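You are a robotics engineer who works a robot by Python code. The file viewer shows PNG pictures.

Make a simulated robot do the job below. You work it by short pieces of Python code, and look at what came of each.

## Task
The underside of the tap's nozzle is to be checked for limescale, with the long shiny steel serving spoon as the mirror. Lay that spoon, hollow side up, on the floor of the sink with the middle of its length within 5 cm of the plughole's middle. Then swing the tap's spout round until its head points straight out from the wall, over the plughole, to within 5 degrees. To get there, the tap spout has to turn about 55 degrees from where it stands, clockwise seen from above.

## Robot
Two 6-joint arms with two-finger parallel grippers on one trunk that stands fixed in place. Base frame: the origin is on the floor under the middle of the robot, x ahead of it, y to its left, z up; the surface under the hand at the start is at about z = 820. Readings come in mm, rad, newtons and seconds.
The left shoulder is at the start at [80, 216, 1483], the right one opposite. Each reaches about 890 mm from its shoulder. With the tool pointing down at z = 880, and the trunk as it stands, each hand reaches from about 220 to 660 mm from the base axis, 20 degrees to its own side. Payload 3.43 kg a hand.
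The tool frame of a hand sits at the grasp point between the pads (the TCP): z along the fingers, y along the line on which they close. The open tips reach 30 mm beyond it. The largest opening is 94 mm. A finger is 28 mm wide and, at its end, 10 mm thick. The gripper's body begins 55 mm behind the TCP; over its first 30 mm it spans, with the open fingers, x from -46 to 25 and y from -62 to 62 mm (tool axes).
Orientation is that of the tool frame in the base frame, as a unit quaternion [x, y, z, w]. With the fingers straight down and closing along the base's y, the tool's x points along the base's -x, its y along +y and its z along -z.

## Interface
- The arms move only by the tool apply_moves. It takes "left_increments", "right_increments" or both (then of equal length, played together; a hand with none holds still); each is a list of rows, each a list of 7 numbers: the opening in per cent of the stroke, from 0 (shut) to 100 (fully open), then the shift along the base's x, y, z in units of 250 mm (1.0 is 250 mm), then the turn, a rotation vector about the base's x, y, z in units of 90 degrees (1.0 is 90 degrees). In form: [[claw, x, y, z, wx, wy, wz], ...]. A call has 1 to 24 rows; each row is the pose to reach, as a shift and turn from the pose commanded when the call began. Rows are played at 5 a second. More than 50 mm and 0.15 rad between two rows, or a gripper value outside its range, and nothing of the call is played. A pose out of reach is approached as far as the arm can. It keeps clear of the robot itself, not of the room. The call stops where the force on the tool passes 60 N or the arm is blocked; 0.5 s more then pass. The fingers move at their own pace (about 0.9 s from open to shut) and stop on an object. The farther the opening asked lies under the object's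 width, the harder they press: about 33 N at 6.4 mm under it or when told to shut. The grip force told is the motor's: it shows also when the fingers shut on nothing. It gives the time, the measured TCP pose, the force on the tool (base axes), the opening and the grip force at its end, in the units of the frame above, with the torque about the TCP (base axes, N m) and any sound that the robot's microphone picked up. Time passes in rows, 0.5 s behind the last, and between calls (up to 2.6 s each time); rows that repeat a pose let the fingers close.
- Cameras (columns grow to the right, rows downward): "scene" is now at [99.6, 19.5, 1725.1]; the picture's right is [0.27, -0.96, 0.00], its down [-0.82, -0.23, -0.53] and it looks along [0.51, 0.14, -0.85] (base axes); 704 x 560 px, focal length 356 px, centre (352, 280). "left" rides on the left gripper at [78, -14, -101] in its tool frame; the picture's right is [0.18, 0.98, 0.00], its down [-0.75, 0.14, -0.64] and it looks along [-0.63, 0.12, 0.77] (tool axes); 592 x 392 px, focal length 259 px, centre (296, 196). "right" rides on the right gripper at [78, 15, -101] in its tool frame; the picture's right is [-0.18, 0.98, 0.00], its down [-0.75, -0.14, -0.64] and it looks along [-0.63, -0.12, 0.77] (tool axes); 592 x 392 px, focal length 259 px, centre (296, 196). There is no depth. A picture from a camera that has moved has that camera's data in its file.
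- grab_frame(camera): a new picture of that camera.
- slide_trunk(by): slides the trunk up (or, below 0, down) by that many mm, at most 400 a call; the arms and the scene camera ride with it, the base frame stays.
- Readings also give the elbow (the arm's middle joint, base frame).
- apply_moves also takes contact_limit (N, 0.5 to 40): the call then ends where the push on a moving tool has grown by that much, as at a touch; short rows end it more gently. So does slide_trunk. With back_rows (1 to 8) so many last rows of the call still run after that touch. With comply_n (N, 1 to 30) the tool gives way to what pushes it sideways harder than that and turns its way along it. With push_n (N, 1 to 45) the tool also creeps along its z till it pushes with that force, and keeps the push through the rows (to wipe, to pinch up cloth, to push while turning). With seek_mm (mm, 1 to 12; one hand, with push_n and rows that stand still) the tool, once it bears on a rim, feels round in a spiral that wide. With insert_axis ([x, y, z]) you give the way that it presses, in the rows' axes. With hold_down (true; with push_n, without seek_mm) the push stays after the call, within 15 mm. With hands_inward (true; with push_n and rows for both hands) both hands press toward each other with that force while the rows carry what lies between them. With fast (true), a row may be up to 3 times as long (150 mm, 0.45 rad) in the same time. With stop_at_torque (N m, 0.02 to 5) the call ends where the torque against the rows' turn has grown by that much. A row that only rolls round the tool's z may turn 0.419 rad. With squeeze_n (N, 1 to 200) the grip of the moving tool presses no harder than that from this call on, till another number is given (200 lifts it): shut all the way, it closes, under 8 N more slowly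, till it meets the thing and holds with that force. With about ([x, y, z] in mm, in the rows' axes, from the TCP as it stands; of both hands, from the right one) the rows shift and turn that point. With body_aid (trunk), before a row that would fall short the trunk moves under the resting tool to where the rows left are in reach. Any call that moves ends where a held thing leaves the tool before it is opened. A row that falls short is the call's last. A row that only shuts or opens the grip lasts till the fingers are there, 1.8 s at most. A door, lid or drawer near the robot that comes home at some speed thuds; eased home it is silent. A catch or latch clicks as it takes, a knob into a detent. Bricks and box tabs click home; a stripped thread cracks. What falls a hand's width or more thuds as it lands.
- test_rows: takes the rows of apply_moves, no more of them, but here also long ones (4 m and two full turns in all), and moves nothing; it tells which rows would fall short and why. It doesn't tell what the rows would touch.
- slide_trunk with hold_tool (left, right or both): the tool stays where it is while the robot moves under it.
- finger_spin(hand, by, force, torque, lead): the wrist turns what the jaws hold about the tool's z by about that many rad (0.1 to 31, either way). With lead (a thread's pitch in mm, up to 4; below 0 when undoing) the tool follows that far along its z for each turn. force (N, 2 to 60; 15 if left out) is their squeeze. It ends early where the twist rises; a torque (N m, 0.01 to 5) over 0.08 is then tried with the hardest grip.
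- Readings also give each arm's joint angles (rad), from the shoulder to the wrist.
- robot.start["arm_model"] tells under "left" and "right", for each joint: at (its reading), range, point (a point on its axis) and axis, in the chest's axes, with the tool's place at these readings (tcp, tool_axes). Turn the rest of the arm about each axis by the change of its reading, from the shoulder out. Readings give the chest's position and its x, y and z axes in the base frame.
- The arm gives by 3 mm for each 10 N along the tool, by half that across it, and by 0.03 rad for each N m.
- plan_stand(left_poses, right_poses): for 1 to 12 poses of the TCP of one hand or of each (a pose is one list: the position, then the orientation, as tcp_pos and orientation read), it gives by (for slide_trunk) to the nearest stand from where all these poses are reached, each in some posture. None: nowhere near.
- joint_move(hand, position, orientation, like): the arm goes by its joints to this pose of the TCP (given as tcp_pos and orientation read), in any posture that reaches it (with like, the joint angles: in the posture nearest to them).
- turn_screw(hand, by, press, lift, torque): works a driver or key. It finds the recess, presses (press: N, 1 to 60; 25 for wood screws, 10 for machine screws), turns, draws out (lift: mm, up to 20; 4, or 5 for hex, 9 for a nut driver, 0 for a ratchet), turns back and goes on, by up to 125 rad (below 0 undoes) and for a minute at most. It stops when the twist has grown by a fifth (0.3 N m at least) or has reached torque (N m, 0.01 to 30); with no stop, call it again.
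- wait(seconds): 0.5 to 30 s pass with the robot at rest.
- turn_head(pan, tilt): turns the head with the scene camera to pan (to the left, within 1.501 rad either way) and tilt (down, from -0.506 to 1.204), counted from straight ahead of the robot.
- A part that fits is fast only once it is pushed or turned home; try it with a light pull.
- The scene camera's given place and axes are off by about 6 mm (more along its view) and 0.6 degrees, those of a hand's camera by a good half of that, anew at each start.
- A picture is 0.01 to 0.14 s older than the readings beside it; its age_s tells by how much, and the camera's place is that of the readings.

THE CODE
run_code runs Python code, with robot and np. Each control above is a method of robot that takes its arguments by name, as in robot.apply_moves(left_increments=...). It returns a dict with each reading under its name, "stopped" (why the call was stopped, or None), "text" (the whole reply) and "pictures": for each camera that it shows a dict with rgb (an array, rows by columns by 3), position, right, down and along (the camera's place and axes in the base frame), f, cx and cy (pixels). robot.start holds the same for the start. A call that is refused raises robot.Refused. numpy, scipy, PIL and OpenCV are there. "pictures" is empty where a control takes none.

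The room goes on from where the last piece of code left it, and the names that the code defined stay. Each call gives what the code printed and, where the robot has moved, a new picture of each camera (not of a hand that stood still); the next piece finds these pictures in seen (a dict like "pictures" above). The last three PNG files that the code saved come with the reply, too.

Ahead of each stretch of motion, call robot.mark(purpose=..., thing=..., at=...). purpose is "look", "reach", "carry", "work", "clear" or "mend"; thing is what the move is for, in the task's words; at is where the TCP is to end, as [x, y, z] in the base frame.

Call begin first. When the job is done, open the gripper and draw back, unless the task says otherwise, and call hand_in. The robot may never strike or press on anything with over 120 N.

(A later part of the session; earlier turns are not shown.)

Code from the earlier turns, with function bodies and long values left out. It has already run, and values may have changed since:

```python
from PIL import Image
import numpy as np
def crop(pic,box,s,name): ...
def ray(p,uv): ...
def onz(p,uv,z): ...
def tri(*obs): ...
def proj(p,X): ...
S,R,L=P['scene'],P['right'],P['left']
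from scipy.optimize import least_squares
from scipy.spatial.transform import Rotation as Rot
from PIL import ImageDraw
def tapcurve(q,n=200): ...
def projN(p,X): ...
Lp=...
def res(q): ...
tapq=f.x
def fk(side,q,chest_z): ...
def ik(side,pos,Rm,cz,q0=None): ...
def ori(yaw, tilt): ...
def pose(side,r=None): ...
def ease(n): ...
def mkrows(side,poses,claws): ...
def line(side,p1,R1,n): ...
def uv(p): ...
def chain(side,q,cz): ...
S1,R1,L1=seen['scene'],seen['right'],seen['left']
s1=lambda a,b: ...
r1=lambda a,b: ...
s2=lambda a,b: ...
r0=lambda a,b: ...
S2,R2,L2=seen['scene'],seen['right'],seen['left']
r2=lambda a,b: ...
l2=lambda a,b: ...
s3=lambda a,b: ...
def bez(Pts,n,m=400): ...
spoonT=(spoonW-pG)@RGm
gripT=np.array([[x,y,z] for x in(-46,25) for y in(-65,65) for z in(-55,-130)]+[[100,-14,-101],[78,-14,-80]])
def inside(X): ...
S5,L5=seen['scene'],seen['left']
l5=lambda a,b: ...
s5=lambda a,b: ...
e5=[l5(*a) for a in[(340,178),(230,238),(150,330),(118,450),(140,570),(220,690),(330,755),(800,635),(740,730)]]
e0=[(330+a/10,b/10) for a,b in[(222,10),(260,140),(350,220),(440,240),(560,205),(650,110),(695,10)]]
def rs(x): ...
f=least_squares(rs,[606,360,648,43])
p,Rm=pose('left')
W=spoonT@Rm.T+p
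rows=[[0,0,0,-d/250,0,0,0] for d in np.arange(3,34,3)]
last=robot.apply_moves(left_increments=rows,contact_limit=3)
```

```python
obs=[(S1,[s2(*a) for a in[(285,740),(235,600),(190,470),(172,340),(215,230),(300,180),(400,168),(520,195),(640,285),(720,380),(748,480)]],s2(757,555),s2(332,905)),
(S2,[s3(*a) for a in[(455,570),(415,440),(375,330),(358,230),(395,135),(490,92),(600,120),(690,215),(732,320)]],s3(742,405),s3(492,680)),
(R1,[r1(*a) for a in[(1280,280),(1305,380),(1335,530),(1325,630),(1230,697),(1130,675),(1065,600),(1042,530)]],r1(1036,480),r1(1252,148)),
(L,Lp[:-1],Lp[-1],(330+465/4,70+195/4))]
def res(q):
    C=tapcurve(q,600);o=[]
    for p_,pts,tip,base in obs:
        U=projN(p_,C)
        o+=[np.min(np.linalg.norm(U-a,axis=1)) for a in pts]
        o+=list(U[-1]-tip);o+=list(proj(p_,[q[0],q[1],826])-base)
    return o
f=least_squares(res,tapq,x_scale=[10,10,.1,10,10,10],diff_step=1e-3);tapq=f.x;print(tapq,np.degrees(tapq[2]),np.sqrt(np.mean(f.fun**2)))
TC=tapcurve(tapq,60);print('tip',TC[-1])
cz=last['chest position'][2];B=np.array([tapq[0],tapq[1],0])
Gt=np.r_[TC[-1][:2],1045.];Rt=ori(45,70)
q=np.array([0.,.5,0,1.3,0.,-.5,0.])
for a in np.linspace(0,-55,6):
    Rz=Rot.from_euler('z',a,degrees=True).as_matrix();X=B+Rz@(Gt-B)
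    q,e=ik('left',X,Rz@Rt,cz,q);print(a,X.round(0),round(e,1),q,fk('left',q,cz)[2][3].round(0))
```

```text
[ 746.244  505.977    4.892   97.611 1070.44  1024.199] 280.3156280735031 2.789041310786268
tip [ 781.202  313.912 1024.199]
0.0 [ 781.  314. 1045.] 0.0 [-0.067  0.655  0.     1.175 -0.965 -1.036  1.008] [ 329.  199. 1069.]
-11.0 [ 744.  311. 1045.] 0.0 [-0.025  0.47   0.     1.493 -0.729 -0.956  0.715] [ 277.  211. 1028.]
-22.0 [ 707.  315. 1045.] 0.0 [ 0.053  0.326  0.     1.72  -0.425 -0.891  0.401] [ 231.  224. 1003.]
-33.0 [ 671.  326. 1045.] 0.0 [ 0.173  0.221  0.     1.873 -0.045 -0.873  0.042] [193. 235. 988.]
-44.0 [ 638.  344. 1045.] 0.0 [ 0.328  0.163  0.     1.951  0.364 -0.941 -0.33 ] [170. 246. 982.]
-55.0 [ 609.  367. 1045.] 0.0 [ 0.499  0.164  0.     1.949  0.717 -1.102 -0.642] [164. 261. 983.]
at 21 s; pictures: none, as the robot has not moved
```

```python
Gt=np.r_[TC[-1][:2],1056.];Rt=ori(45,70);pre=Gt-80*Rt[:,2]
p,Rm=pose('left');n=23
Pts,ss=bez([p,p+[-5,0,230],[590,300,1000],pre-110*Rt[:,2]*[1,1,0],pre],n)
path=[]
for i,X in enumerate(Pts):
    a=np.clip((i+1-4)/(n-1-4),0,1);a=.55*a+.45*(3*a*a-2*a**3)
    path.append((X,ori(-42+87*a,15+55*a)))
fingT=np.array([[x,y,z] for x in(-14,14) for y in(-45,45) for z in(30,0,-30)])
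q=np.array(last['left_joint angles'])
for X,Rm in path:
    q,e=ik('left',X,Rm,cz,q);W=np.vstack([fingT,gripT])@Rm.T+X;ch=chain('left',q,cz)
    clr=min(max(w[2]-825,inside(w)) for w in W);ca=min(max(w[2]-825,inside(w)) for w in ch)
    print(X.round(0),round(e,1),'rim',round(clr),'arm',round(ca),'tap',np.linalg.norm(np.vstack([W,ch])[:,None]-TC[None],axis=2).min().round(0),q)
claw=[36]*8+list(np.linspace(36,68,6))+[68]*(n-14)
rows=mkrows('left',path,claw);a=np.array([[0]*7]+rows)
print((np.linalg.norm(np.diff(a[:,1:4],axis=0),axis=1)*250).max(),(np.linalg.norm(np.diff(a[:,4:],axis=0),axis=1)*np.pi/2).max())
print(robot.test_rows(left_increments=rows)['text'])
```

```text
[585. 368. 693.] 0.0 rim 91 arm 121 tap 147.0 [ 0.384  0.554  0.     0.628  0.267 -1.08  -1.231]
[584. 368. 706.] 0.0 rim 91 arm 123 tap 147.0 [ 0.384  0.517  0.     0.737  0.258 -1.15  -1.21 ]
[584. 367. 721.] 0.0 rim 91 arm 131 tap 147.0 [ 0.383  0.485  0.     0.846  0.25  -1.224 -1.189]
[584. 366. 740.] 0.0 rim 92 arm 134 tap 148.0 [ 0.381  0.458  0.     0.952  0.244 -1.3   -1.167]
[584. 365. 761.] 0.0 rim 92 arm 142 tap 147.0 [ 0.387  0.417  0.     1.077  0.264 -1.357 -1.106]
[584. 362. 783.] 0.0 rim 93 arm 152 tap 148.0 [ 0.392  0.378  0.     1.202  0.286 -1.404 -1.032]
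[584. 359. 808.] 0.0 rim 96 arm 154 tap 150.0 [ 0.394  0.341  0.     1.324  0.308 -1.438 -0.943]
[585. 354. 834.] 0.0 rim 102 arm 160 tap 154.0 [ 0.391  0.306  0.     1.443  0.324 -1.459 -0.841]
[587. 347. 860.] 0.0 rim 111 arm 170 tap 160.0 [ 0.38   0.272  0.     1.558  0.329 -1.465 -0.726]
[590. 339. 887.] 0.0 rim 111 arm 163 tap 168.0 [ 0.359  0.242  0.     1.667  0.318 -1.457 -0.599]
[593. 329. 913.] 0.0 rim 113 arm 163 tap 178.0 [ 0.325  0.215  0.     1.766  0.284 -1.436 -0.463]
[598. 317. 939.] 0.0 rim 127 arm 161 tap 186.0 [ 0.277  0.196  0.     1.851  0.222 -1.406 -0.318]
[605. 304. 963.] 0.0 rim 138 arm 160 tap 168.0 [ 0.215  0.186  0.     1.918  0.13  -1.373 -0.166]
[613. 290. 986.] 0.0 rim 134 arm 160 tap 153.0 [ 0.141  0.189  0.     1.962  0.009 -1.344 -0.011]
[ 623.  276. 1008.] 0.0 rim 153 arm 162 tap 141.0 [ 0.062  0.205  0.     1.979 -0.133 -1.323  0.142]
[ 634.  262. 1027.] 0.0 rim 173 arm 165 tap 131.0 [-0.016  0.237  0.     1.968 -0.286 -1.311  0.287]
[ 648.  251. 1044.] 0.0 rim 190 arm 171 tap 122.0 [-0.086  0.282  0.     1.928 -0.438 -1.306  0.419]
[ 663.  242. 1059.] 0.0 rim 197 arm 179 tap 112.0 [-0.14   0.336  0.     1.862 -0.579 -1.302  0.536]
[ 680.  239. 1070.] 0.0 rim 202 arm 189 tap 101.0 [-0.175  0.395  0.     1.777 -0.701 -1.295  0.639]
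[ 697.  241. 1078.] 0.0 rim 203 arm 199 tap 88.0 [-0.19   0.45   0.     1.683 -0.805 -1.282  0.732]
[ 711.  247. 1082.] 0.0 rim 202 arm 208 tap 77.0 [-0.193  0.496  0.     1.593 -0.89  -1.266  0.815]
[ 721.  254. 1083.] 0.0 rim 199 arm 215 tap 69.0 [-0.19   0.531  0.     1.516 -0.959 -1.254  0.885]
[ 728.  261. 1083.] 0.0 rim 199 arm 219 tap 61.0 [-0.176  0.547  0.     1.49  -0.953 -1.238  0.886]
28.715818194077094 0.12218680042534229
every row is in reach
at 21 s; pictures: scene
```

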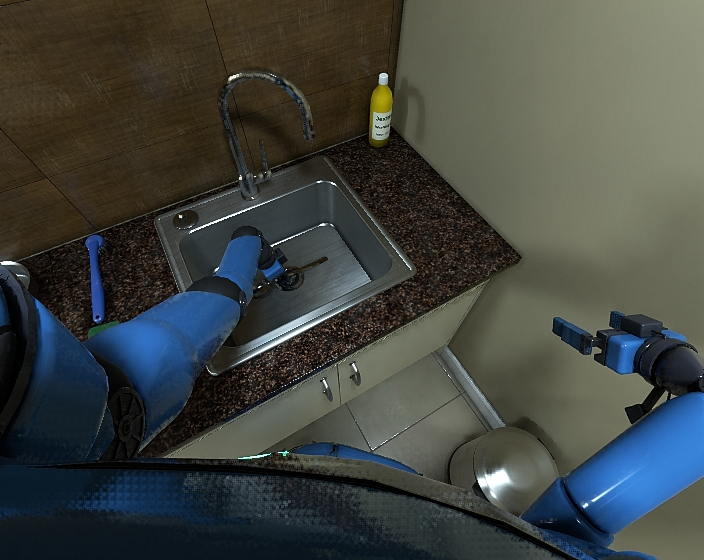

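```python
robot.mark(purpose='clear',thing='steel serving spoon',at=[585,368,684])
last=robot.apply_moves(left_increments=[[36,0,0,0,0,0,0]]);print(last['left_tcp_pos'],last['left_opening'],last['left_contact_force'],last['text'][-200:])
```

```text
[584.0, 366.7, 683.3] 33.6 [-0.2, 0.3, -0.5]  [1.745, -4.189]
trunk travel left (down, up): [-667.0, 173.0]
chest position: [0.0, -0.2, 1333.8]
chest axes: [[1.0, 0.0, -0.0002], [0.0, 1.0, 0.0], [0.0002, 0.0, 1.0]]
head pan, tilt: [0.274, 1.018]
at 22 s; pictures: scene, left
```

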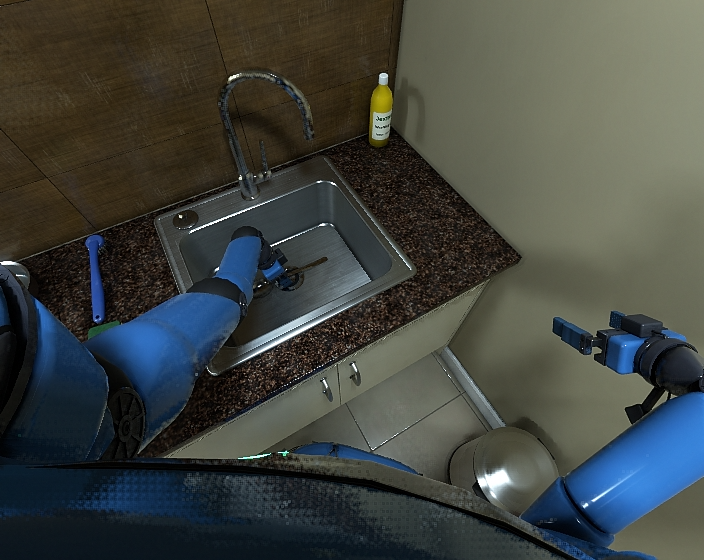

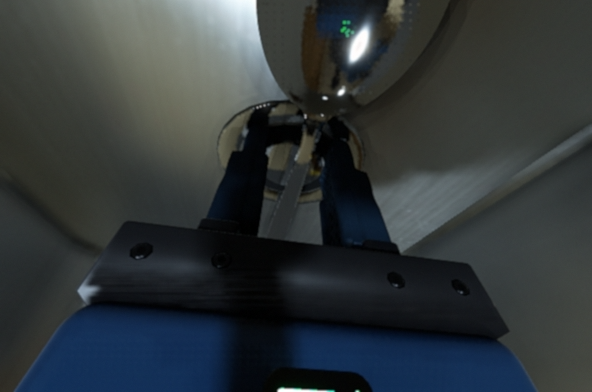

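```python
robot.mark(purpose='reach',thing='tap spout',at=[float(v) for v in pre.round(0)])
last=robot.apply_moves(left_increments=mkrows('left',path,claw));print(last['text'])
```

```text
time: 27.7
left_tcp_pos: [728.5, 262.6, 1087.0]
left_orientation: [-0.312, 0.758, 0.22, 0.529]
left_contact_force: [1.0, 0.0, 0.1]
left_ft_torque: [0.01, 0.03, 0.01]
left_opening: 63.6
left_grip_force: 0.1
left_joint angles: [-0.173, 0.548, 0.0, 1.494, -0.949, -1.239, 0.876]
left_elbow: [298.2, 178.5, 1044.8]
right_tcp_pos: [442.2, -308.4, 1022.8]
right_orientation: [-0.175, 0.904, 0.077, 0.384]
right_contact_force: [-0.3, -0.4, 1.1]
right_ft_torque: [-0.02, -0.01, 0.03]
right_opening: 94.1
right_grip_force: 0.1
right_joint angles: [0.583, -0.056, 0.0, 2.398, 0.653, -1.765, -0.642]
right_elbow: [95.6, -223.4, 969.5]
left joints allow a turn about the tool's z of: [3.84, -2.094]
trunk travel left (down, up): [-667.0, 173.0]
chest position: [0.1, -0.1, 1333.9]
chest axes: [[1.0, 0.0, -0.0003], [0.0, 1.0, -0.0001], [0.0003, 0.0001, 1.0]]
head pan, tilt: [0.274, 1.018]
at 28 s; pictures: scene, left
```

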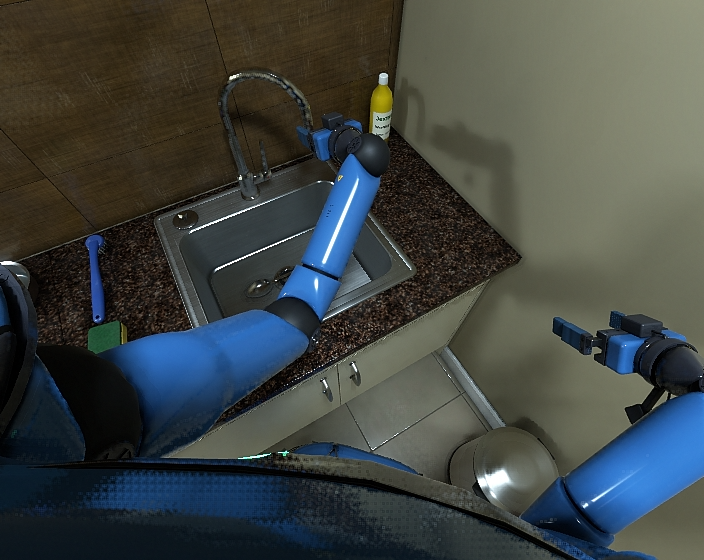

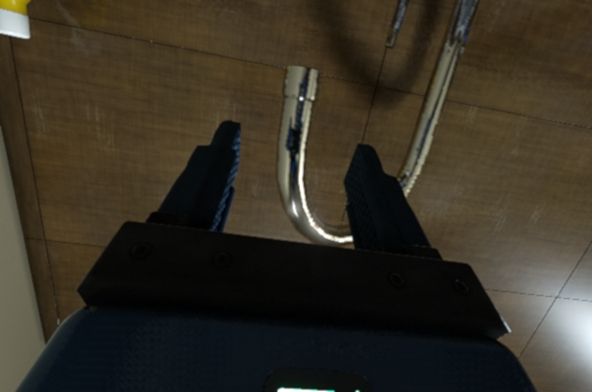

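```python
S6,L6=seen['scene'],seen['left']
im=Image.fromarray(L6['rgb']).crop((240,0,500,260));im=im.resize((1040,1040),Image.BICUBIC);d=ImageDraw.Draw(im)
for u in projN(L6,TC): x,y=(u[0]-240)*4,u[1]*4;d.ellipse((x-2,y-2,x+2,y+2),fill='red')
im.save('a.png')
```

```text
at 28 s; pictures: a.png
```

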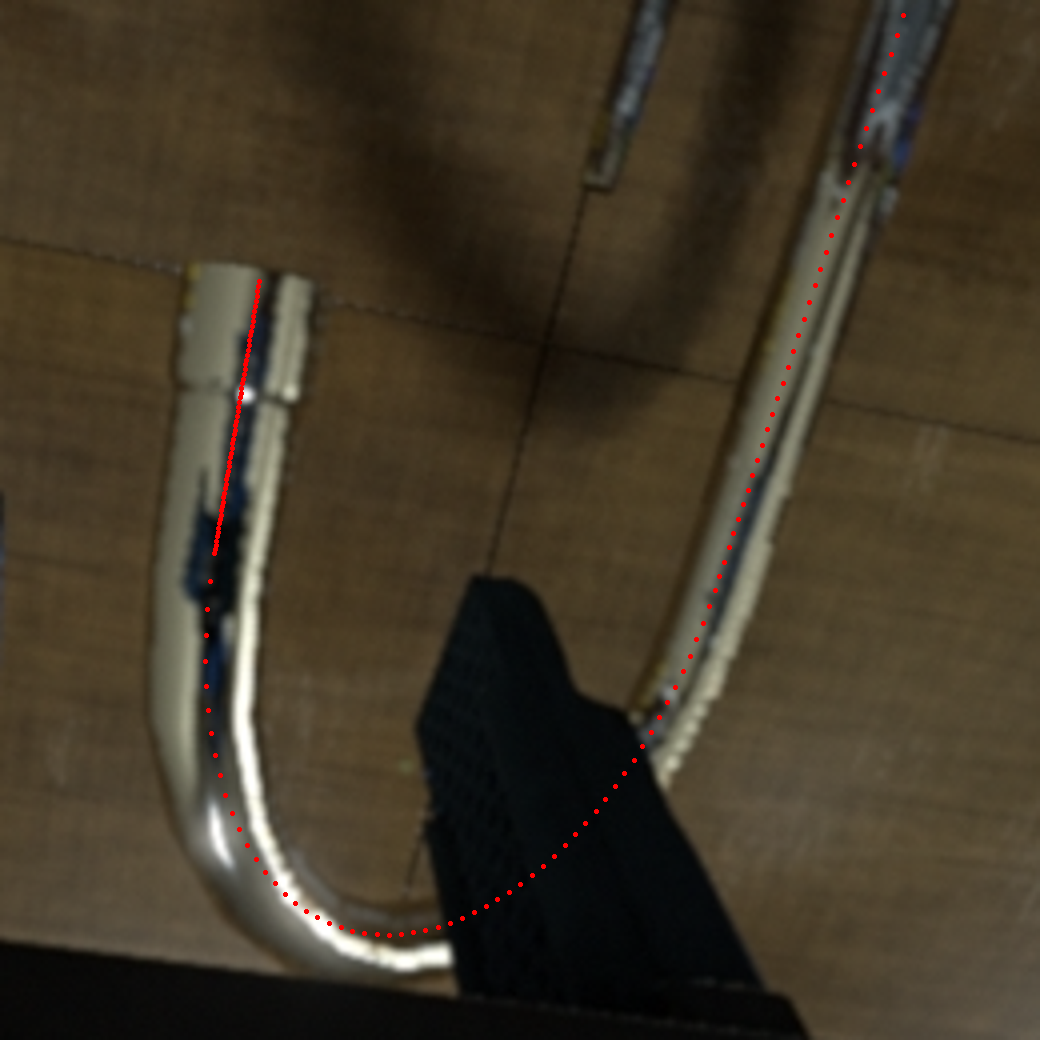

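```python
l6=lambda a,b:(240+a/4,b/4)
e6=[l6(*a) for a in[(238,390),(218,500),(204,620),(203,730),(235,840),(310,925),(400,948),(685,680),(725,560),(785,380),(850,190),(905,30)]]
def res2(q):
    o=[.6*v for v in res(q)];U=projN(L6,tapcurve(q,1200))
    o+=[np.min(np.linalg.norm(U-a,axis=1)) for a in e6]+list(U[-1]-l6(252,270))
    return o
f=least_squares(res2,tapq,x_scale=[10,10,.1,10,10,10],diff_step=1e-3);tapq=f.x;TC=tapcurve(tapq,60)
print(tapq,np.degrees(tapq[2]),TC[-1],f.fun[-14:].round(1))
Gt=np.r_[TC[-1][:2],1060.]-4*Rt[:,2]
robot.mark(purpose='reach',thing='tap spout',at=[float(v) for v in Gt.round(0)])
last=robot.apply_moves(left_increments=mkrows('left',line('left',Gt,Rt,5),[68,68,64,58,52]))
print(last['left_tcp_pos'],last['left_contact_force'],last['stopped'],Gt)
```

```text
[ 745.017  504.427    4.893   98.047 1071.1   1023.184] 280.348987103033 [ 780.244  311.523 1023.184] [0.3 0.2 0.5 0.5 0.4 0.5 1.6 0.5 0.7 0.5 0.1 0.6 1.  0.6]
[778.3, 307.8, 1059.2] [-0.5, -0.1, -0.2] None [ 777.586  308.865 1061.368]
at 29 s; pictures: scene, left
```

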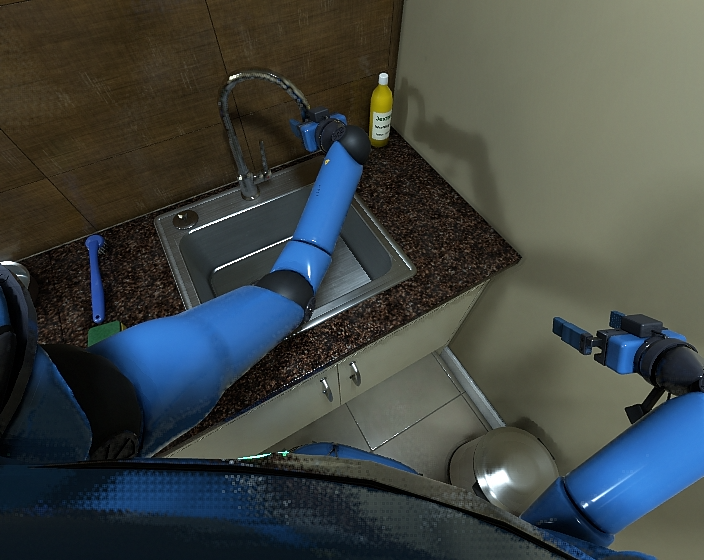

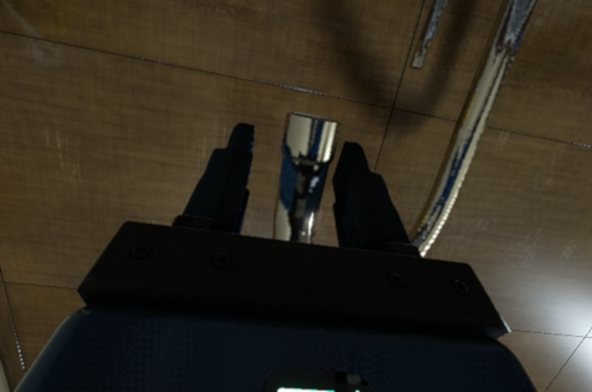

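```python
L7=seen['left'];p,Rm=pose('left');print(proj(L7,p))
dy=2.2*Rm[:,1]/250
last=robot.apply_moves(left_increments=[[30,*dy,0,0,0]]+[[0,*dy,0,0,0]]*4,squeeze_n=14);print(last['text'])
```

```text
[296.057 184.014]
time: 31.3
left_tcp_pos: [777.1, 309.8, 1060.5]
left_orientation: [-0.314, 0.756, 0.22, 0.53]
left_contact_force: [-0.7, -0.3, 1.7]
left_mean force: [0.08, 0.36, 1.0]
left_ft_torque: [0.01, -0.05, 0.01]
left_opening: 27.2
left_grip_force: 13.2
left_joint angles: [-0.075, 0.651, 0.0, 1.229, -0.951, -1.072, 0.972]
left_elbow: [328.9, 197.2, 1070.1]
right_tcp_pos: [441.9, -308.5, 1022.9]
right_orientation: [-0.175, 0.903, 0.077, 0.385]
right_contact_force: [0.5, -0.7, 0.2]
right_mean force: [-0.07, -0.11, -0.02]
right_ft_torque: [0.0, 0.0, 0.02]
right_opening: 94.1
right_grip_force: 0.1
right_joint angles: [0.583, -0.056, 0.0, 2.398, 0.653, -1.765, -0.642]
right_elbow: [95.6, -223.4, 969.5]
left joints allow a turn about the tool's z of: [3.84, -1.92]
trunk travel left (down, up): [-667.0, 173.0]
chest position: [-0.2, -0.2, 1333.9]
chest axes: [[1.0, 0.0, -0.0001], [0.0, 1.0, 0.0], [0.0001, 0.0, 1.0]]
head pan, tilt: [0.274, 1.018]
at 31 s; pictures: scene, left
```

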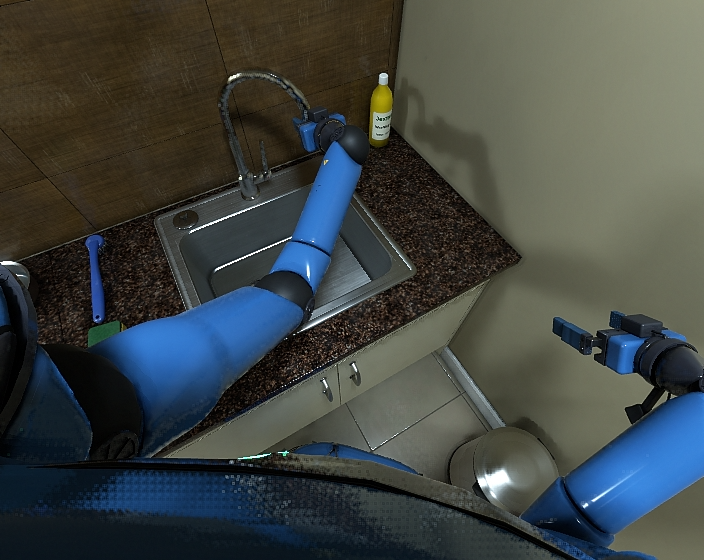

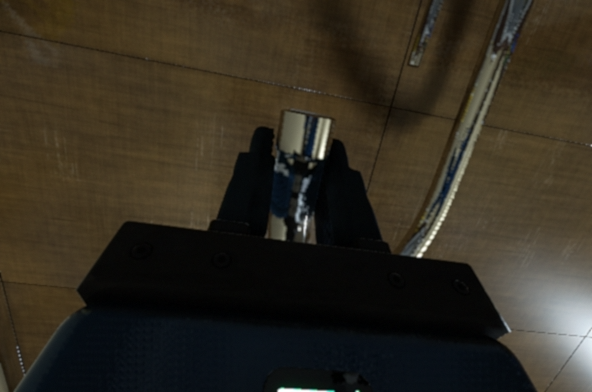

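```python
L8=seen['left'];p8,R8=pose('left');B=np.array([745.5,505,0.]);n=20
path=[]
for s in ease(n):
    Rz=Rot.from_euler('z',-55.2*s,degrees=True).as_matrix();path.append((B+Rz@(p8-B),Rz@R8))
rows=mkrows('left',path,[0]*n)
t=robot.test_rows(left_increments=rows)['text'];print(t,path[-1][0])
if t.startswith('every row'):
    robot.mark(purpose='work',thing='tap spout',at=[float(v) for v in path[-1][0].round(0)])
    last=robot.apply_moves(left_increments=rows,contact_limit=25);print(last['text'])
```

```text
every row is in reach [ 603.246  367.648 1060.5  ]
time: 39.5
left_tcp_pos: [604.4, 367.9, 1060.0]
left_orientation: [0.069, 0.814, -0.052, 0.575]
left_contact_force: [4.7, 4.4, 4.6]
left_ft_torque: [-0.03, 0.01, 0.03]
left_opening: 27.2
left_grip_force: 13.2
left_joint angles: [0.506, 0.164, 0.0, 1.993, 0.714, -1.131, -0.613]
left_elbow: [164.0, 261.0, 983.3]
right_tcp_pos: [442.6, -308.0, 1022.9]
right_orientation: [-0.175, 0.903, 0.077, 0.384]
right_contact_force: [-0.1, 0.1, 0.6]
right_ft_torque: [0.03, -0.05, 0.02]
right_opening: 94.1
right_grip_force: 0.0
right_joint angles: [0.583, -0.056, 0.0, 2.398, 0.654, -1.765, -0.642]
right_elbow: [95.6, -223.4, 969.5]
left joints allow a turn about the tool's z of: [2.269, -3.491]
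trunk travel left (down, up): [-667.0, 173.0]
chest position: [0.7, 0.5, 1333.9]
chest axes: [[1.0, 0.0, -0.0007], [0.0, 1.0, -0.0006], [0.0007, 0.0006, 1.0]]
head pan, tilt: [0.274, 1.018]
at 39 s; pictures: scene, left
```

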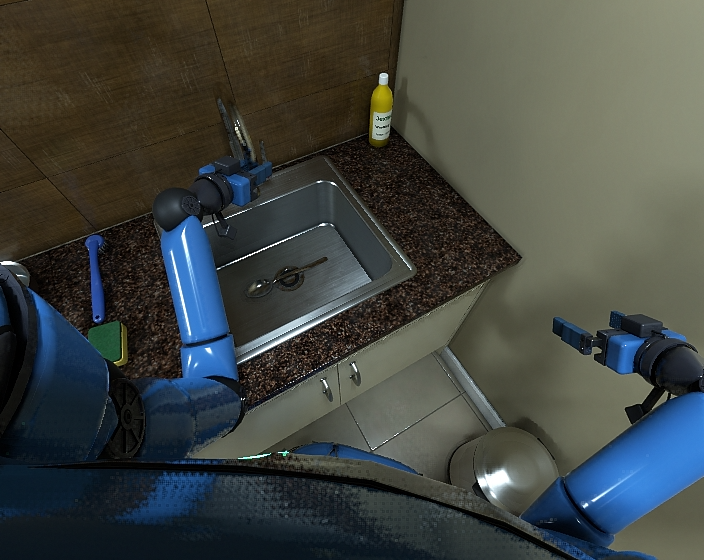

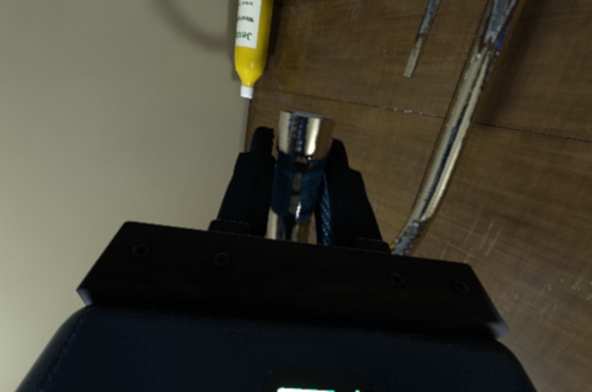

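```python
S9,L9=seen['scene'],seen['left']
a=Image.fromarray(L8['rgb']).crop((250,0,550,260));b=Image.fromarray(L9['rgb']).crop((250,0,550,260))
for nm,im,pic in(('a.png',a,L8),('b.png',b,L9)):
    im=im.resize((1200,1040),Image.BICUBIC);d=ImageDraw.Draw(im)
    for u in projN(pic,TC[:60]): x,y=(u[0]-250)*4,u[1]*4;d.ellipse((x-2,y-2,x+2,y+2),fill='red')
    im.save(nm)
crop(S9,(230,230,350,320),10,'c.png')
```

```text
at 39 s; pictures: a.png, b.png, c.png
```

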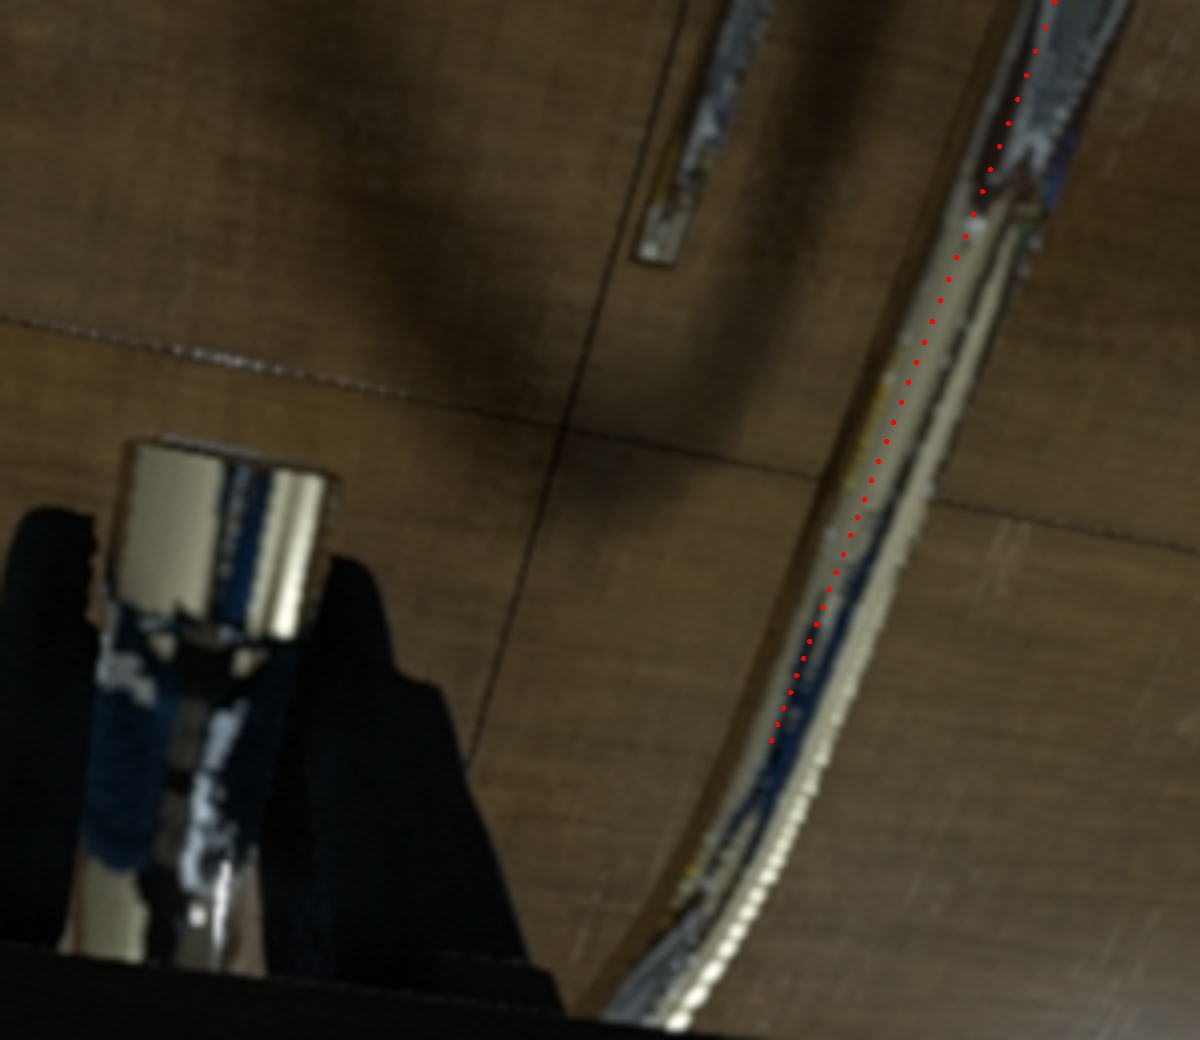

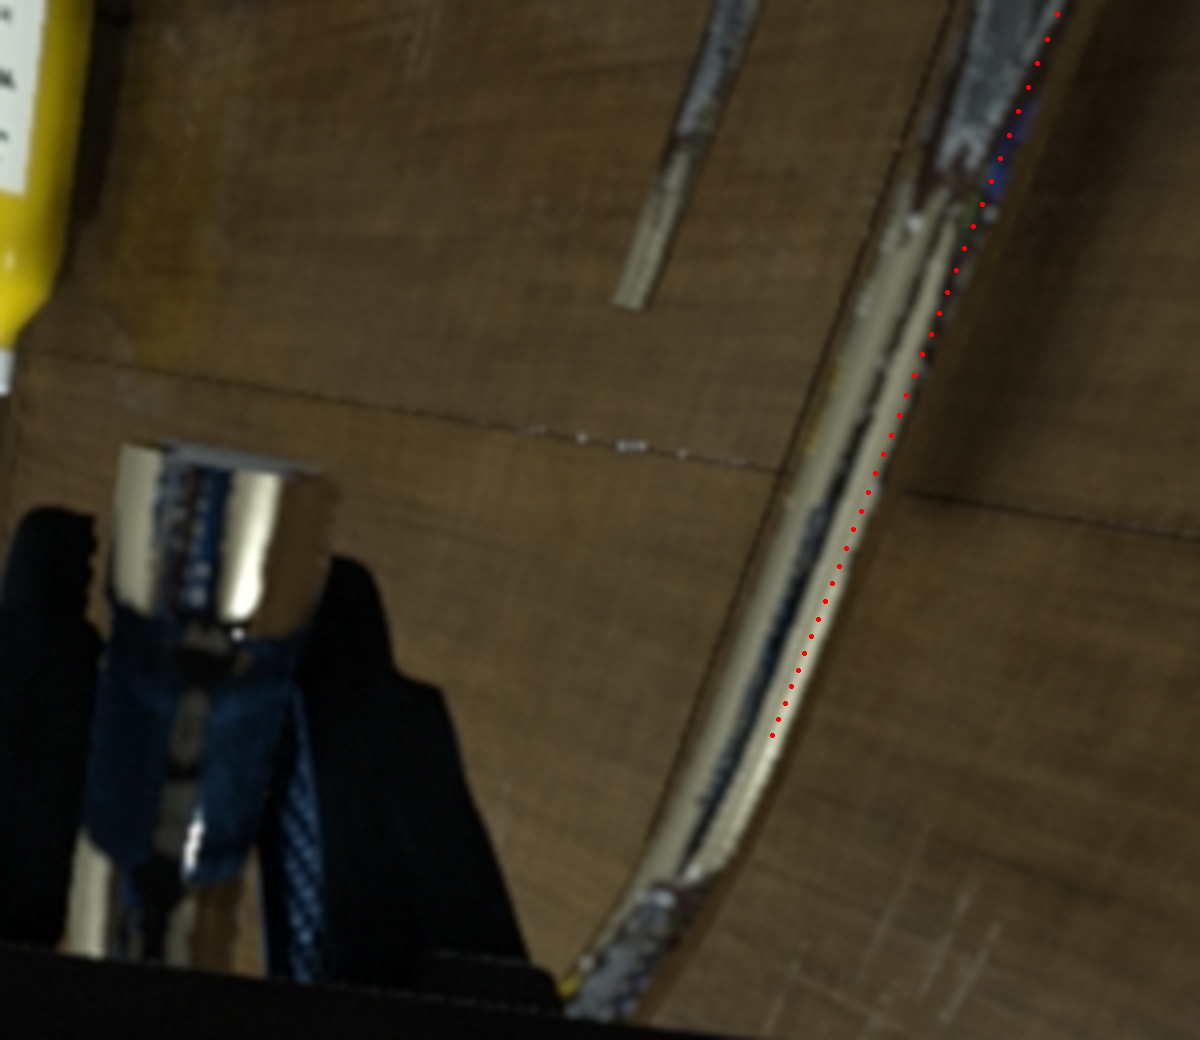

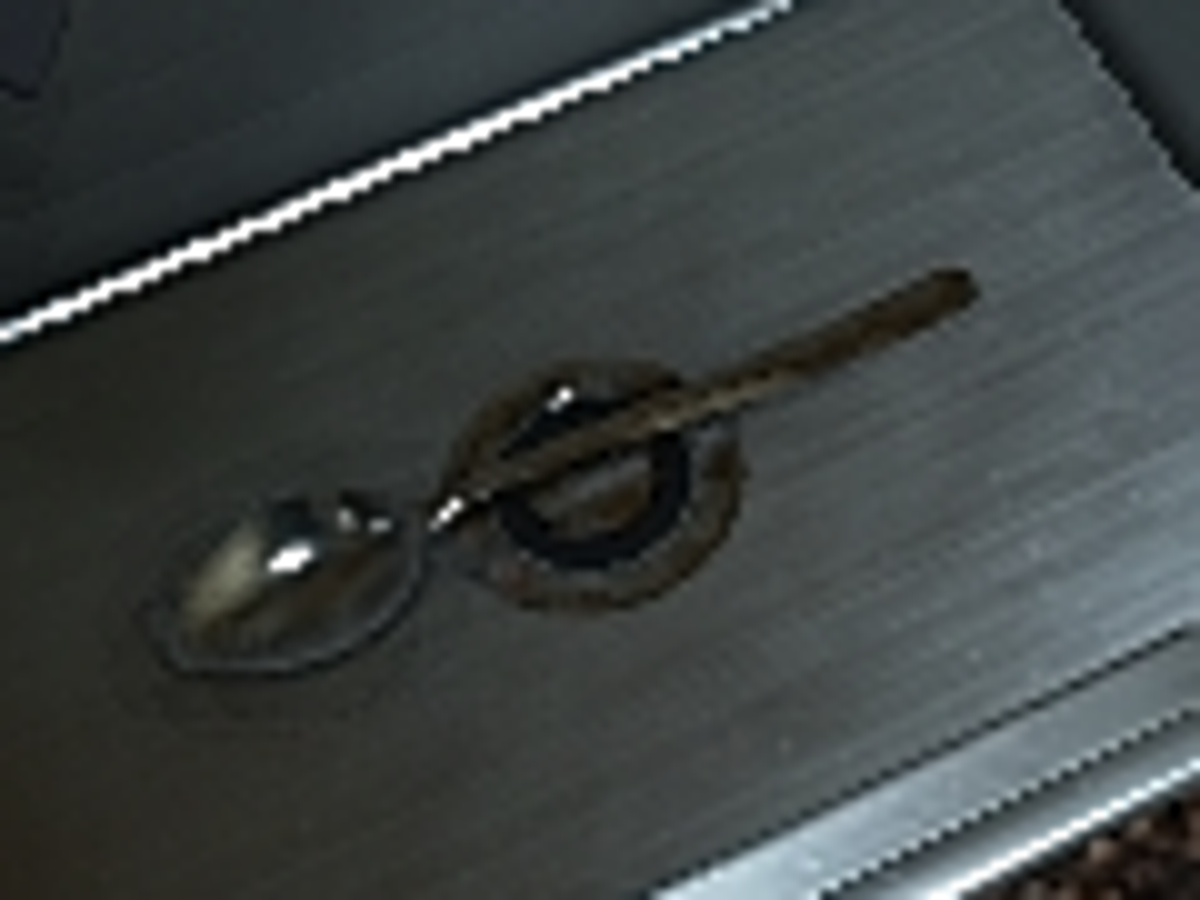

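```python
c8=lambda a,b:(250+a/4,b/4)
ob=[(L8,[c8(*a) for a in[(1066,0),(985,200),(877,480),(780,740)]]),(L9,[c8(*a) for a in[(1025,0),(948,200),(843,480),(745,740)]]),(L6,e6[-4:])]
def rs(x):
    o=[]
    for pic,pts in ob:
        a,b=proj(pic,[*x,900]),proj(pic,[*x,1060]);t=(b-a)/np.linalg.norm(b-a)
        o+=[(u[0]-a[0])*t[1]-(u[1]-a[1])*t[0] for u in pts]
    return o
f=least_squares(rs,[745,505]);ax=f.x;print('axis',ax,f.fun.round(1))
p,Rm=pose('left')
n8=onz(L8,c8(210,640),1043);n9=onz(L9,c8(205,640),1043)
tip0=tri((L6,l6(252,270)),(L8,c8(232,455)),(S1,s2(757,555)),(R1,r1(1036,480)))[0]
N=p+Rm@(R8.T@(tip0-p8));print('tip before',tip0,'now',N)
for a_ in(ax,B[:2]): print('before',np.degrees(np.arctan2(*(tip0[:2]-a_)[::-1]))%360,'now',np.degrees(np.arctan2(*(N[:2]-a_)[::-1]))%360)
s9=lambda a,b:(230+a/10,230+b/10)
e=onz(S9,s9(978,282),650);t=onz(S9,s9(140,625),666);h=onz(S9,s9(594,484),649)
print('spoon',e,t,'mid',(e+t)/2,'plug',h,'off',np.linalg.norm(((e+t)/2-h)[:2]))
print('axis->plug',np.degrees(np.arctan2(*(np.array([599,356.5])-ax)[::-1]))%360)
# wall direction from the counter's front edge and the wall's foot
for nm,a,b in[('wall',(0,263),(367,136)),('front',(250,412),(521,259))]:
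    A_,B_=onz(S9,a,819),onz(S9,b,819);print(nm,np.degrees(np.arctan2(*(B_-A_)[:2][::-1])))
```

```text
axis [742.669 496.583] [ 0.8 -0.2 -0.2  0.6 -0.4 -0.4  0.3  0.8 -1.  -0.8 -0.2  0.4]
tip before [ 787.7  321.4 1022.9] now [ 620.233  365.631 1022.519]
before 284.4157941783943 now 226.92481963683218
before 282.9444653306541 now 228.05032093271842
spoon [709.188 271.218 650.   ] [514.001 467.099 666.   ] mid [611.595 369.158 658.   ] plug [605.457 362.1   649.   ] off 9.353354018482015
axis->plug 224.27585742806818
wall -46.09568328421871
front -43.857333527593354
at 39 s; pictures: none, as the robot has not moved
```

```python
def bywidth(pic,a,b,D):
    o,d1=ray(pic,a);_,d2=ray(pic,b);ang=np.arccos(d1@d2);d=(d1+d2);d/=np.linalg.norm(d)
    return o+d*(D/2)/np.sin(ang/2)
for D in(26,27.2,28):
    a6=bywidth(L6,l6(180,320),l6(314,336),D);a8=bywidth(L8,c8(114,520),c8(329,550),D);a9=bywidth(L9,c8(113,520),c8(330,550),D)
    print(D,a6.round(1),a8.round(1),a9.round(1),[round(np.degrees(np.arctan2(*(v[:2]-ax)[::-1]))%360,1) for v in(a6,a8,a9)],np.linalg.norm(a8[:2]-ax),np.linalg.norm(a9[:2]-ax))
print(tri((L6,l6(238,390)),(L8,c8(208,622))))
print(tri((L6,l6(252,272)),(L,Lp[-1]),(L8,c8(232,455))))
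print(tri((L6,l6(252,272)),(S1,s2(757,555))),tri((L6,l6(252,272)),(R1,r1(1036,480))),tri((L6,l6(252,272)),(R2,(520,218))))
crop(S9,(190,80,290,210),9,'a.png')
```

```text
26 [ 796.9  330.8 1029.9] [ 779.9  313.4 1033.4] [ 608.4  367.1 1034.2] [np.float64(288.1), np.float64(281.5), np.float64(224.0)] 186.95504323074533 186.54504113095925
27.2 [ 803.5  338.4 1029.2] [ 783.5  318.  1034. ] [ 614.2  366.7 1034.8] [np.float64(291.0), np.float64(282.9), np.float64(225.3)] 183.18807149402534 182.62533776696318
28 [ 807.9  343.5 1028.6] [ 785.9  321.1 1034.4] [ 618.1  366.5 1035.3] [np.float64(293.1), np.float64(283.8), np.float64(226.2)] 180.73975879735903 180.0696689011748
(array([ 772.7,  303.8, 1042. ]), [0.5, 0.5])
(array([ 776.1,  309.7, 1023.4]), [2.6, 3.9, 1.3])
(array([ 791.3,  322.5, 1021.6]), [0.5, 0.5]) (array([ 771.5,  301.5, 1025.7]), [1.1, 1.1]) (array([ 766.2,  295.7, 1025.4]), [1.0, 1.0])
at 39 s; pictures: a.png
```

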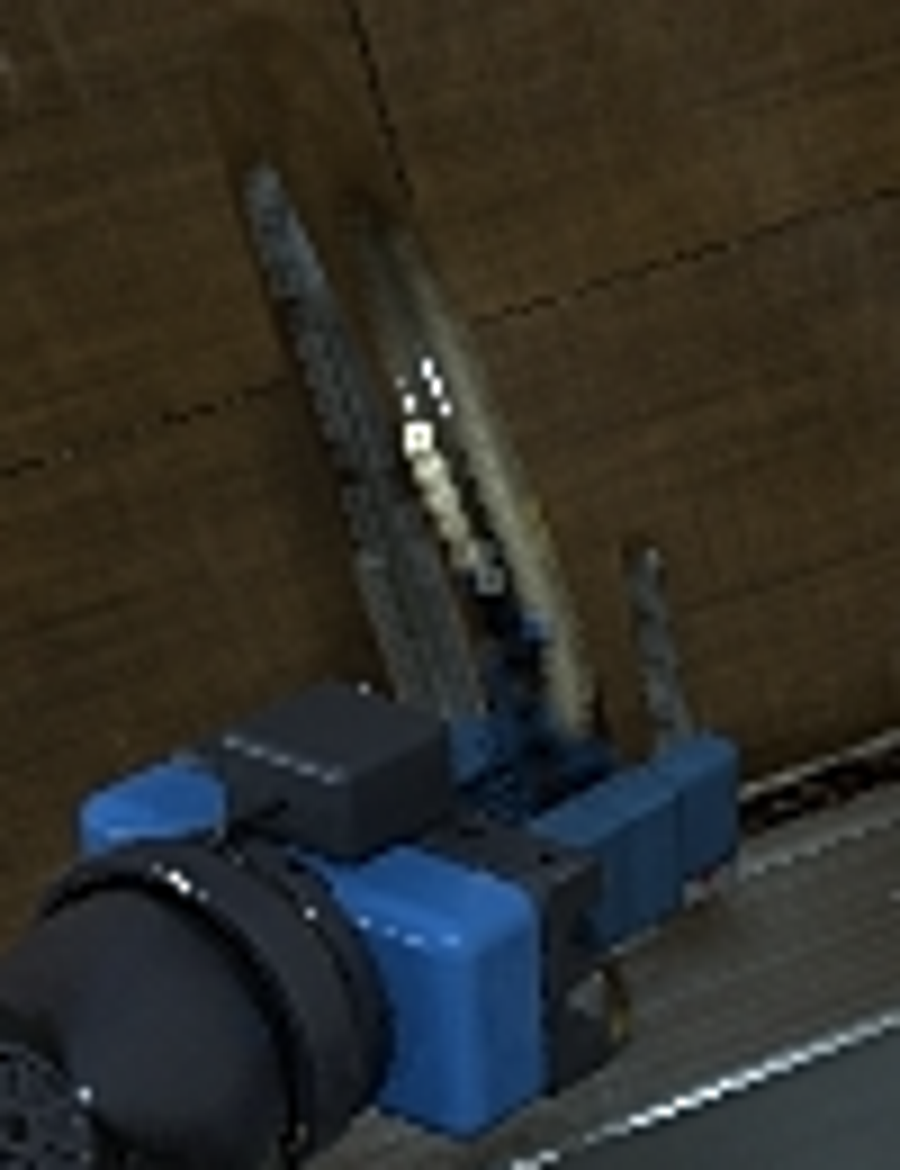

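```python
import cv2
fr=[robot.grab_frame(camera='scene')['pictures']['scene'] for _ in range(4)]
S10=dict(fr[0]);S10['rgb']=np.mean([f_['rgb'] for f_ in fr],axis=0)
def enh(pic,box,s):
    a=np.array(pic['rgb'],float)[box[1]:box[3],box[0]:box[2]]
    a=255*np.clip(a/150,0,1)**.75
    return cv2.resize(a.astype(np.uint8),None,fx=s,fy=s,interpolation=cv2.INTER_CUBIC)
def overlay(pic,q,box,s,rad=12):
    im=enh(pic,box,s);m=np.zeros(im.shape[:2],np.uint8);C=tapcurve(q,200);C=C[C[:,2]>890]
    U=projN(pic,C);z=(C-pic['position'])@pic['along']
    for u,zz in zip(U,z): cv2.circle(m,(int((u[0]-box[0])*s),int((u[1]-box[1])*s)),int(rad*pic['f']/zz*s),255,-1)
    cs,_=cv2.findContours(m,cv2.RETR_LIST,cv2.CHAIN_APPROX_NONE);cv2.drawContours(im,cs,-1,(255,0,0),1);return im
box=(205,70,275,190)
Image.fromarray(overlay(S5,[746,507,np.radians(280.3),98,1071,1023],(205,60,330,205),8)).save('a.png')
ims=[overlay(S10,[746,507,np.radians(a),98,1071,1023],box,7) for a in(222,225,228)]
Image.fromarray(np.hstack(ims)).save('b.png')
Image.fromarray(enh(S10,box,10)).save('c.png')
```

```text
at 39 s; pictures: a.png, b.png, c.png
```

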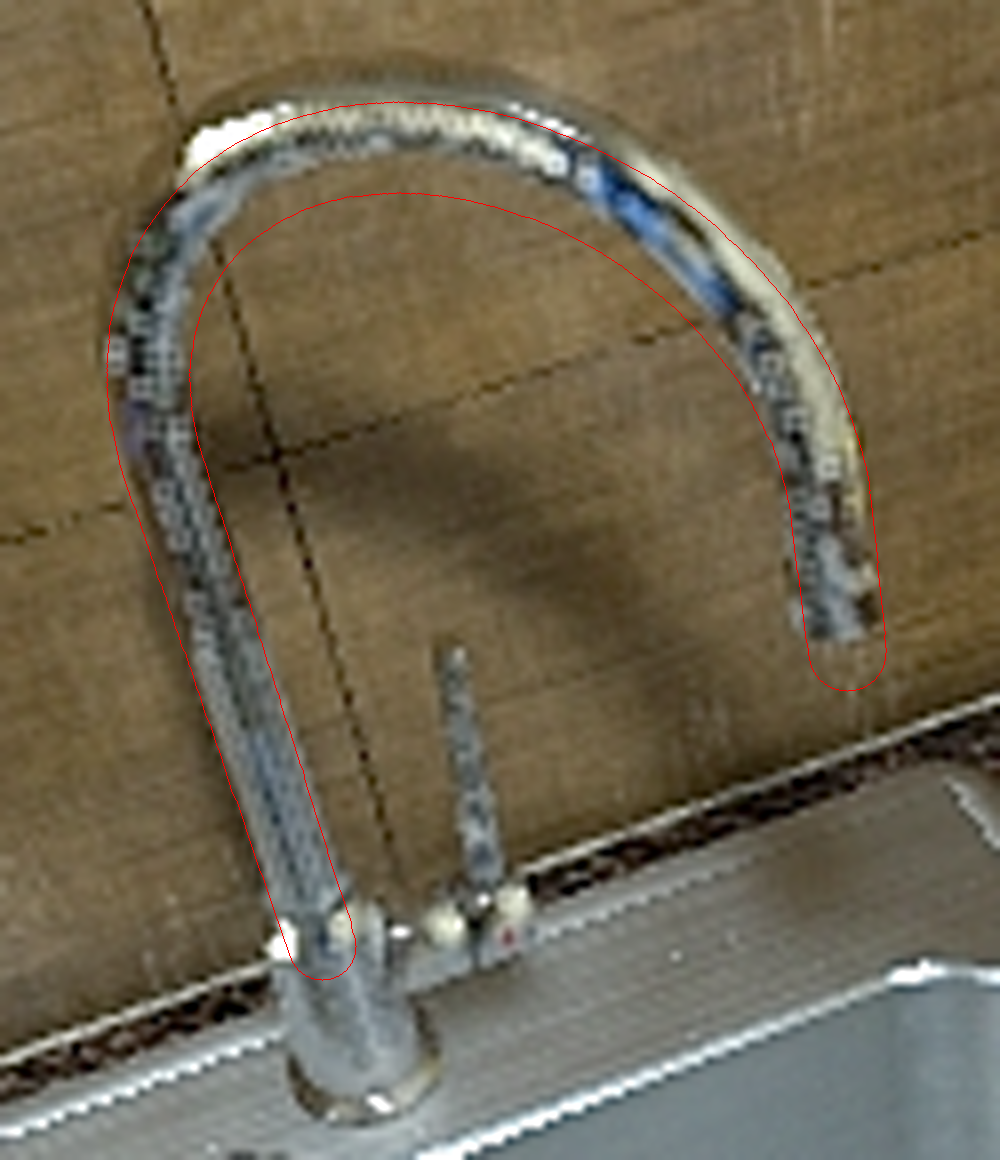

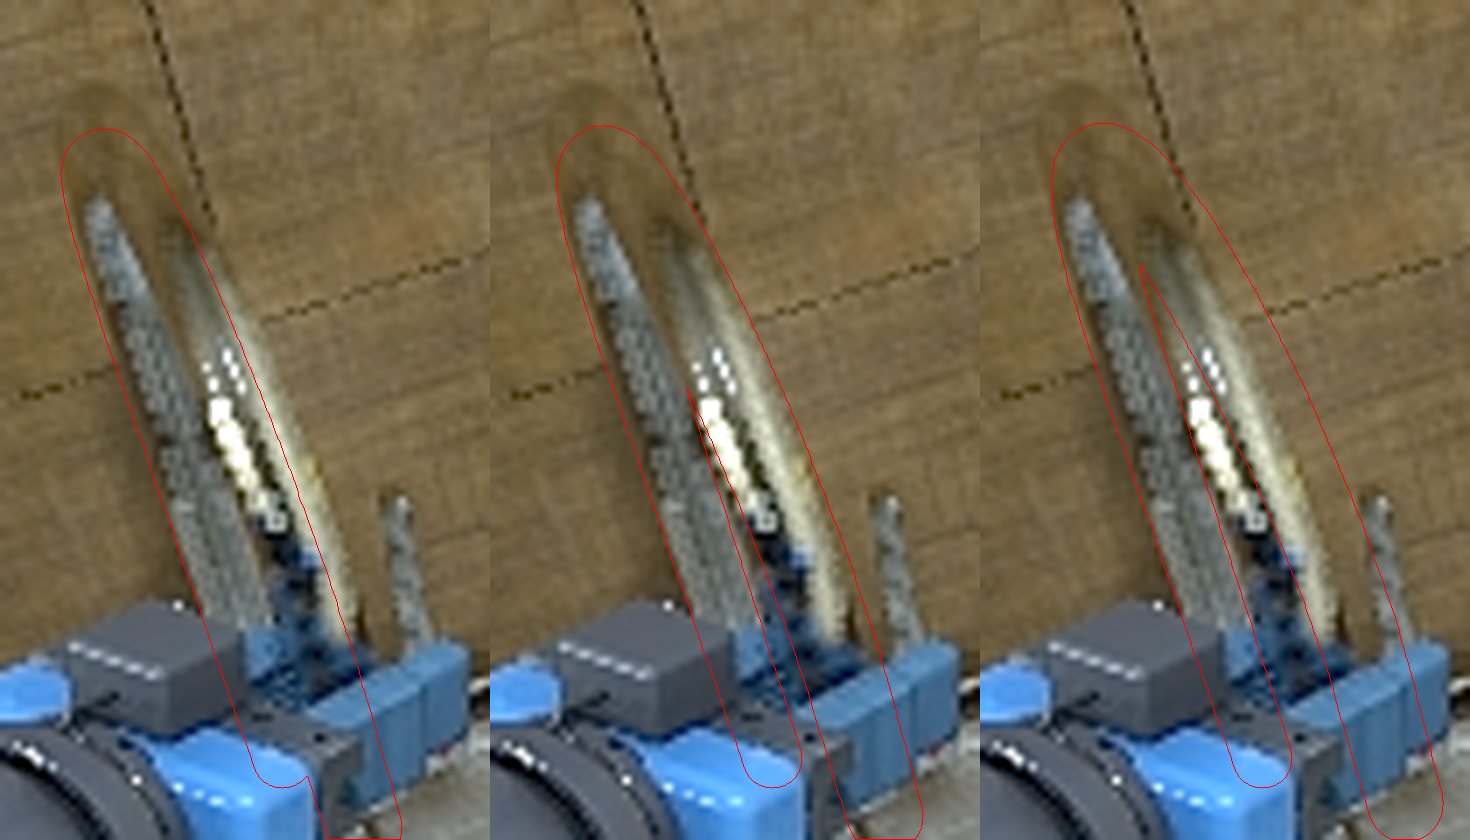

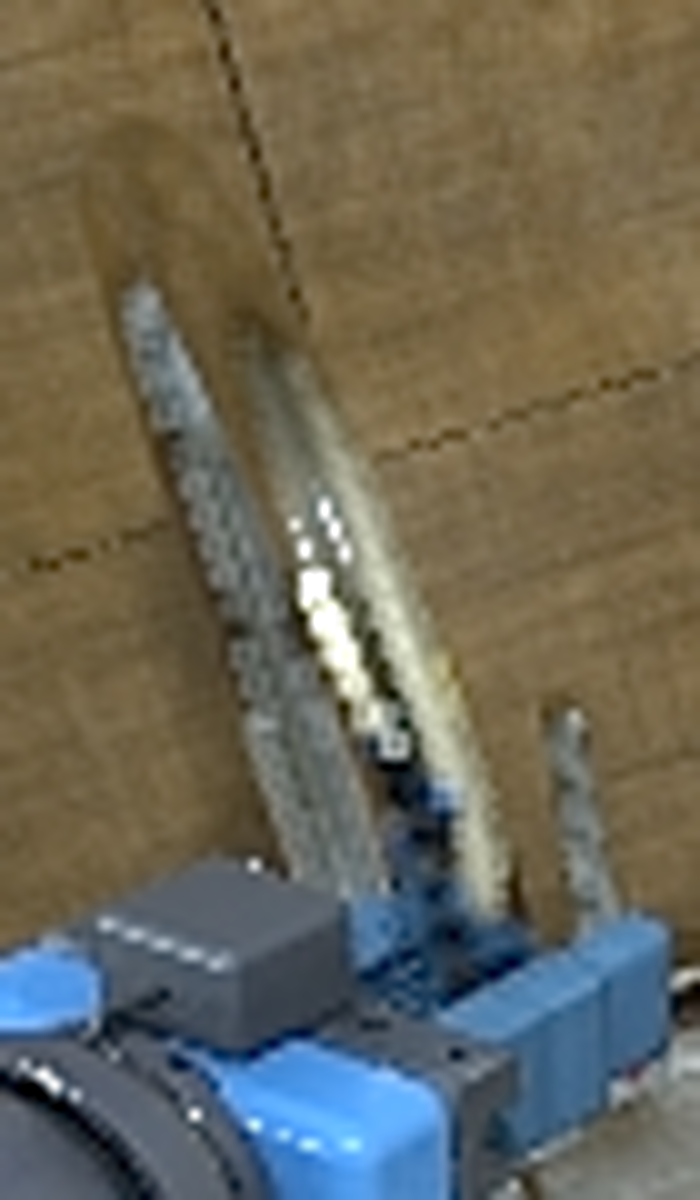

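```python
p,Rm=pose('left');back=p-125*Rm[:,2]
rows=[[60,0,0,0,0,0,0]]*3+mkrows('left',line('left',back,Rm,6),[60,60,70,85,100,100])
t=robot.test_rows(left_increments=rows)['text'];print(t)
if t.startswith('every row'):
    robot.mark(purpose='clear',thing='tap spout',at=[float(v) for v in back.round(0)])
    last=robot.apply_moves(left_increments=rows);print(last['text'])
    fr=[robot.grab_frame(camera='scene')['pictures']['scene'] for _ in range(3)]
    S11=dict(fr[0]);S11['rgb']=np.mean([f_['rgb'] for f_ in fr],axis=0)
    Image.fromarray(np.hstack([overlay(S11,[746,507,np.radians(a),98,1078,1030],(205,70,280,210),6) for a in(222,225,228)])).save('b.png')
    Image.fromarray(enh(S11,(150,60,420,340),4)).save('c.png')
```

```text
every row is in reach
time: 43.2
left_tcp_pos: [485.0, 389.1, 1101.5]
left_orientation: [0.072, 0.815, -0.053, 0.573]
left_contact_force: [1.2, 0.1, -0.8]
left_ft_torque: [0.02, 0.0, 0.04]
left_opening: 93.6
left_grip_force: 0.0
left_joint angles: [0.771, 0.03, 0.0, 2.321, 0.887, -1.419, -0.62]
left_elbow: [110.5, 250.4, 975.5]
right_tcp_pos: [441.9, -308.5, 1023.0]
right_orientation: [-0.176, 0.903, 0.078, 0.384]
right_contact_force: [-0.4, -0.7, -0.3]
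right_ft_torque: [-0.01, -0.02, -0.01]
right_opening: 94.1
right_grip_force: 0.1
right_joint angles: [0.583, -0.056, 0.0, 2.398, 0.654, -1.765, -0.642]
right_elbow: [95.6, -223.4, 969.5]
left joints allow a turn about the tool's z of: [2.269, -3.491]
trunk travel left (down, up): [-666.0, 174.0]
chest position: [-0.2, -0.2, 1333.8]
chest axes: [[1.0, 0.0, -0.0001], [0.0, 1.0, 0.0], [0.0001, 0.0, 1.0]]
head pan, tilt: [0.274, 1.018]
at 43 s; pictures: scene, left, b.png, c.png
```

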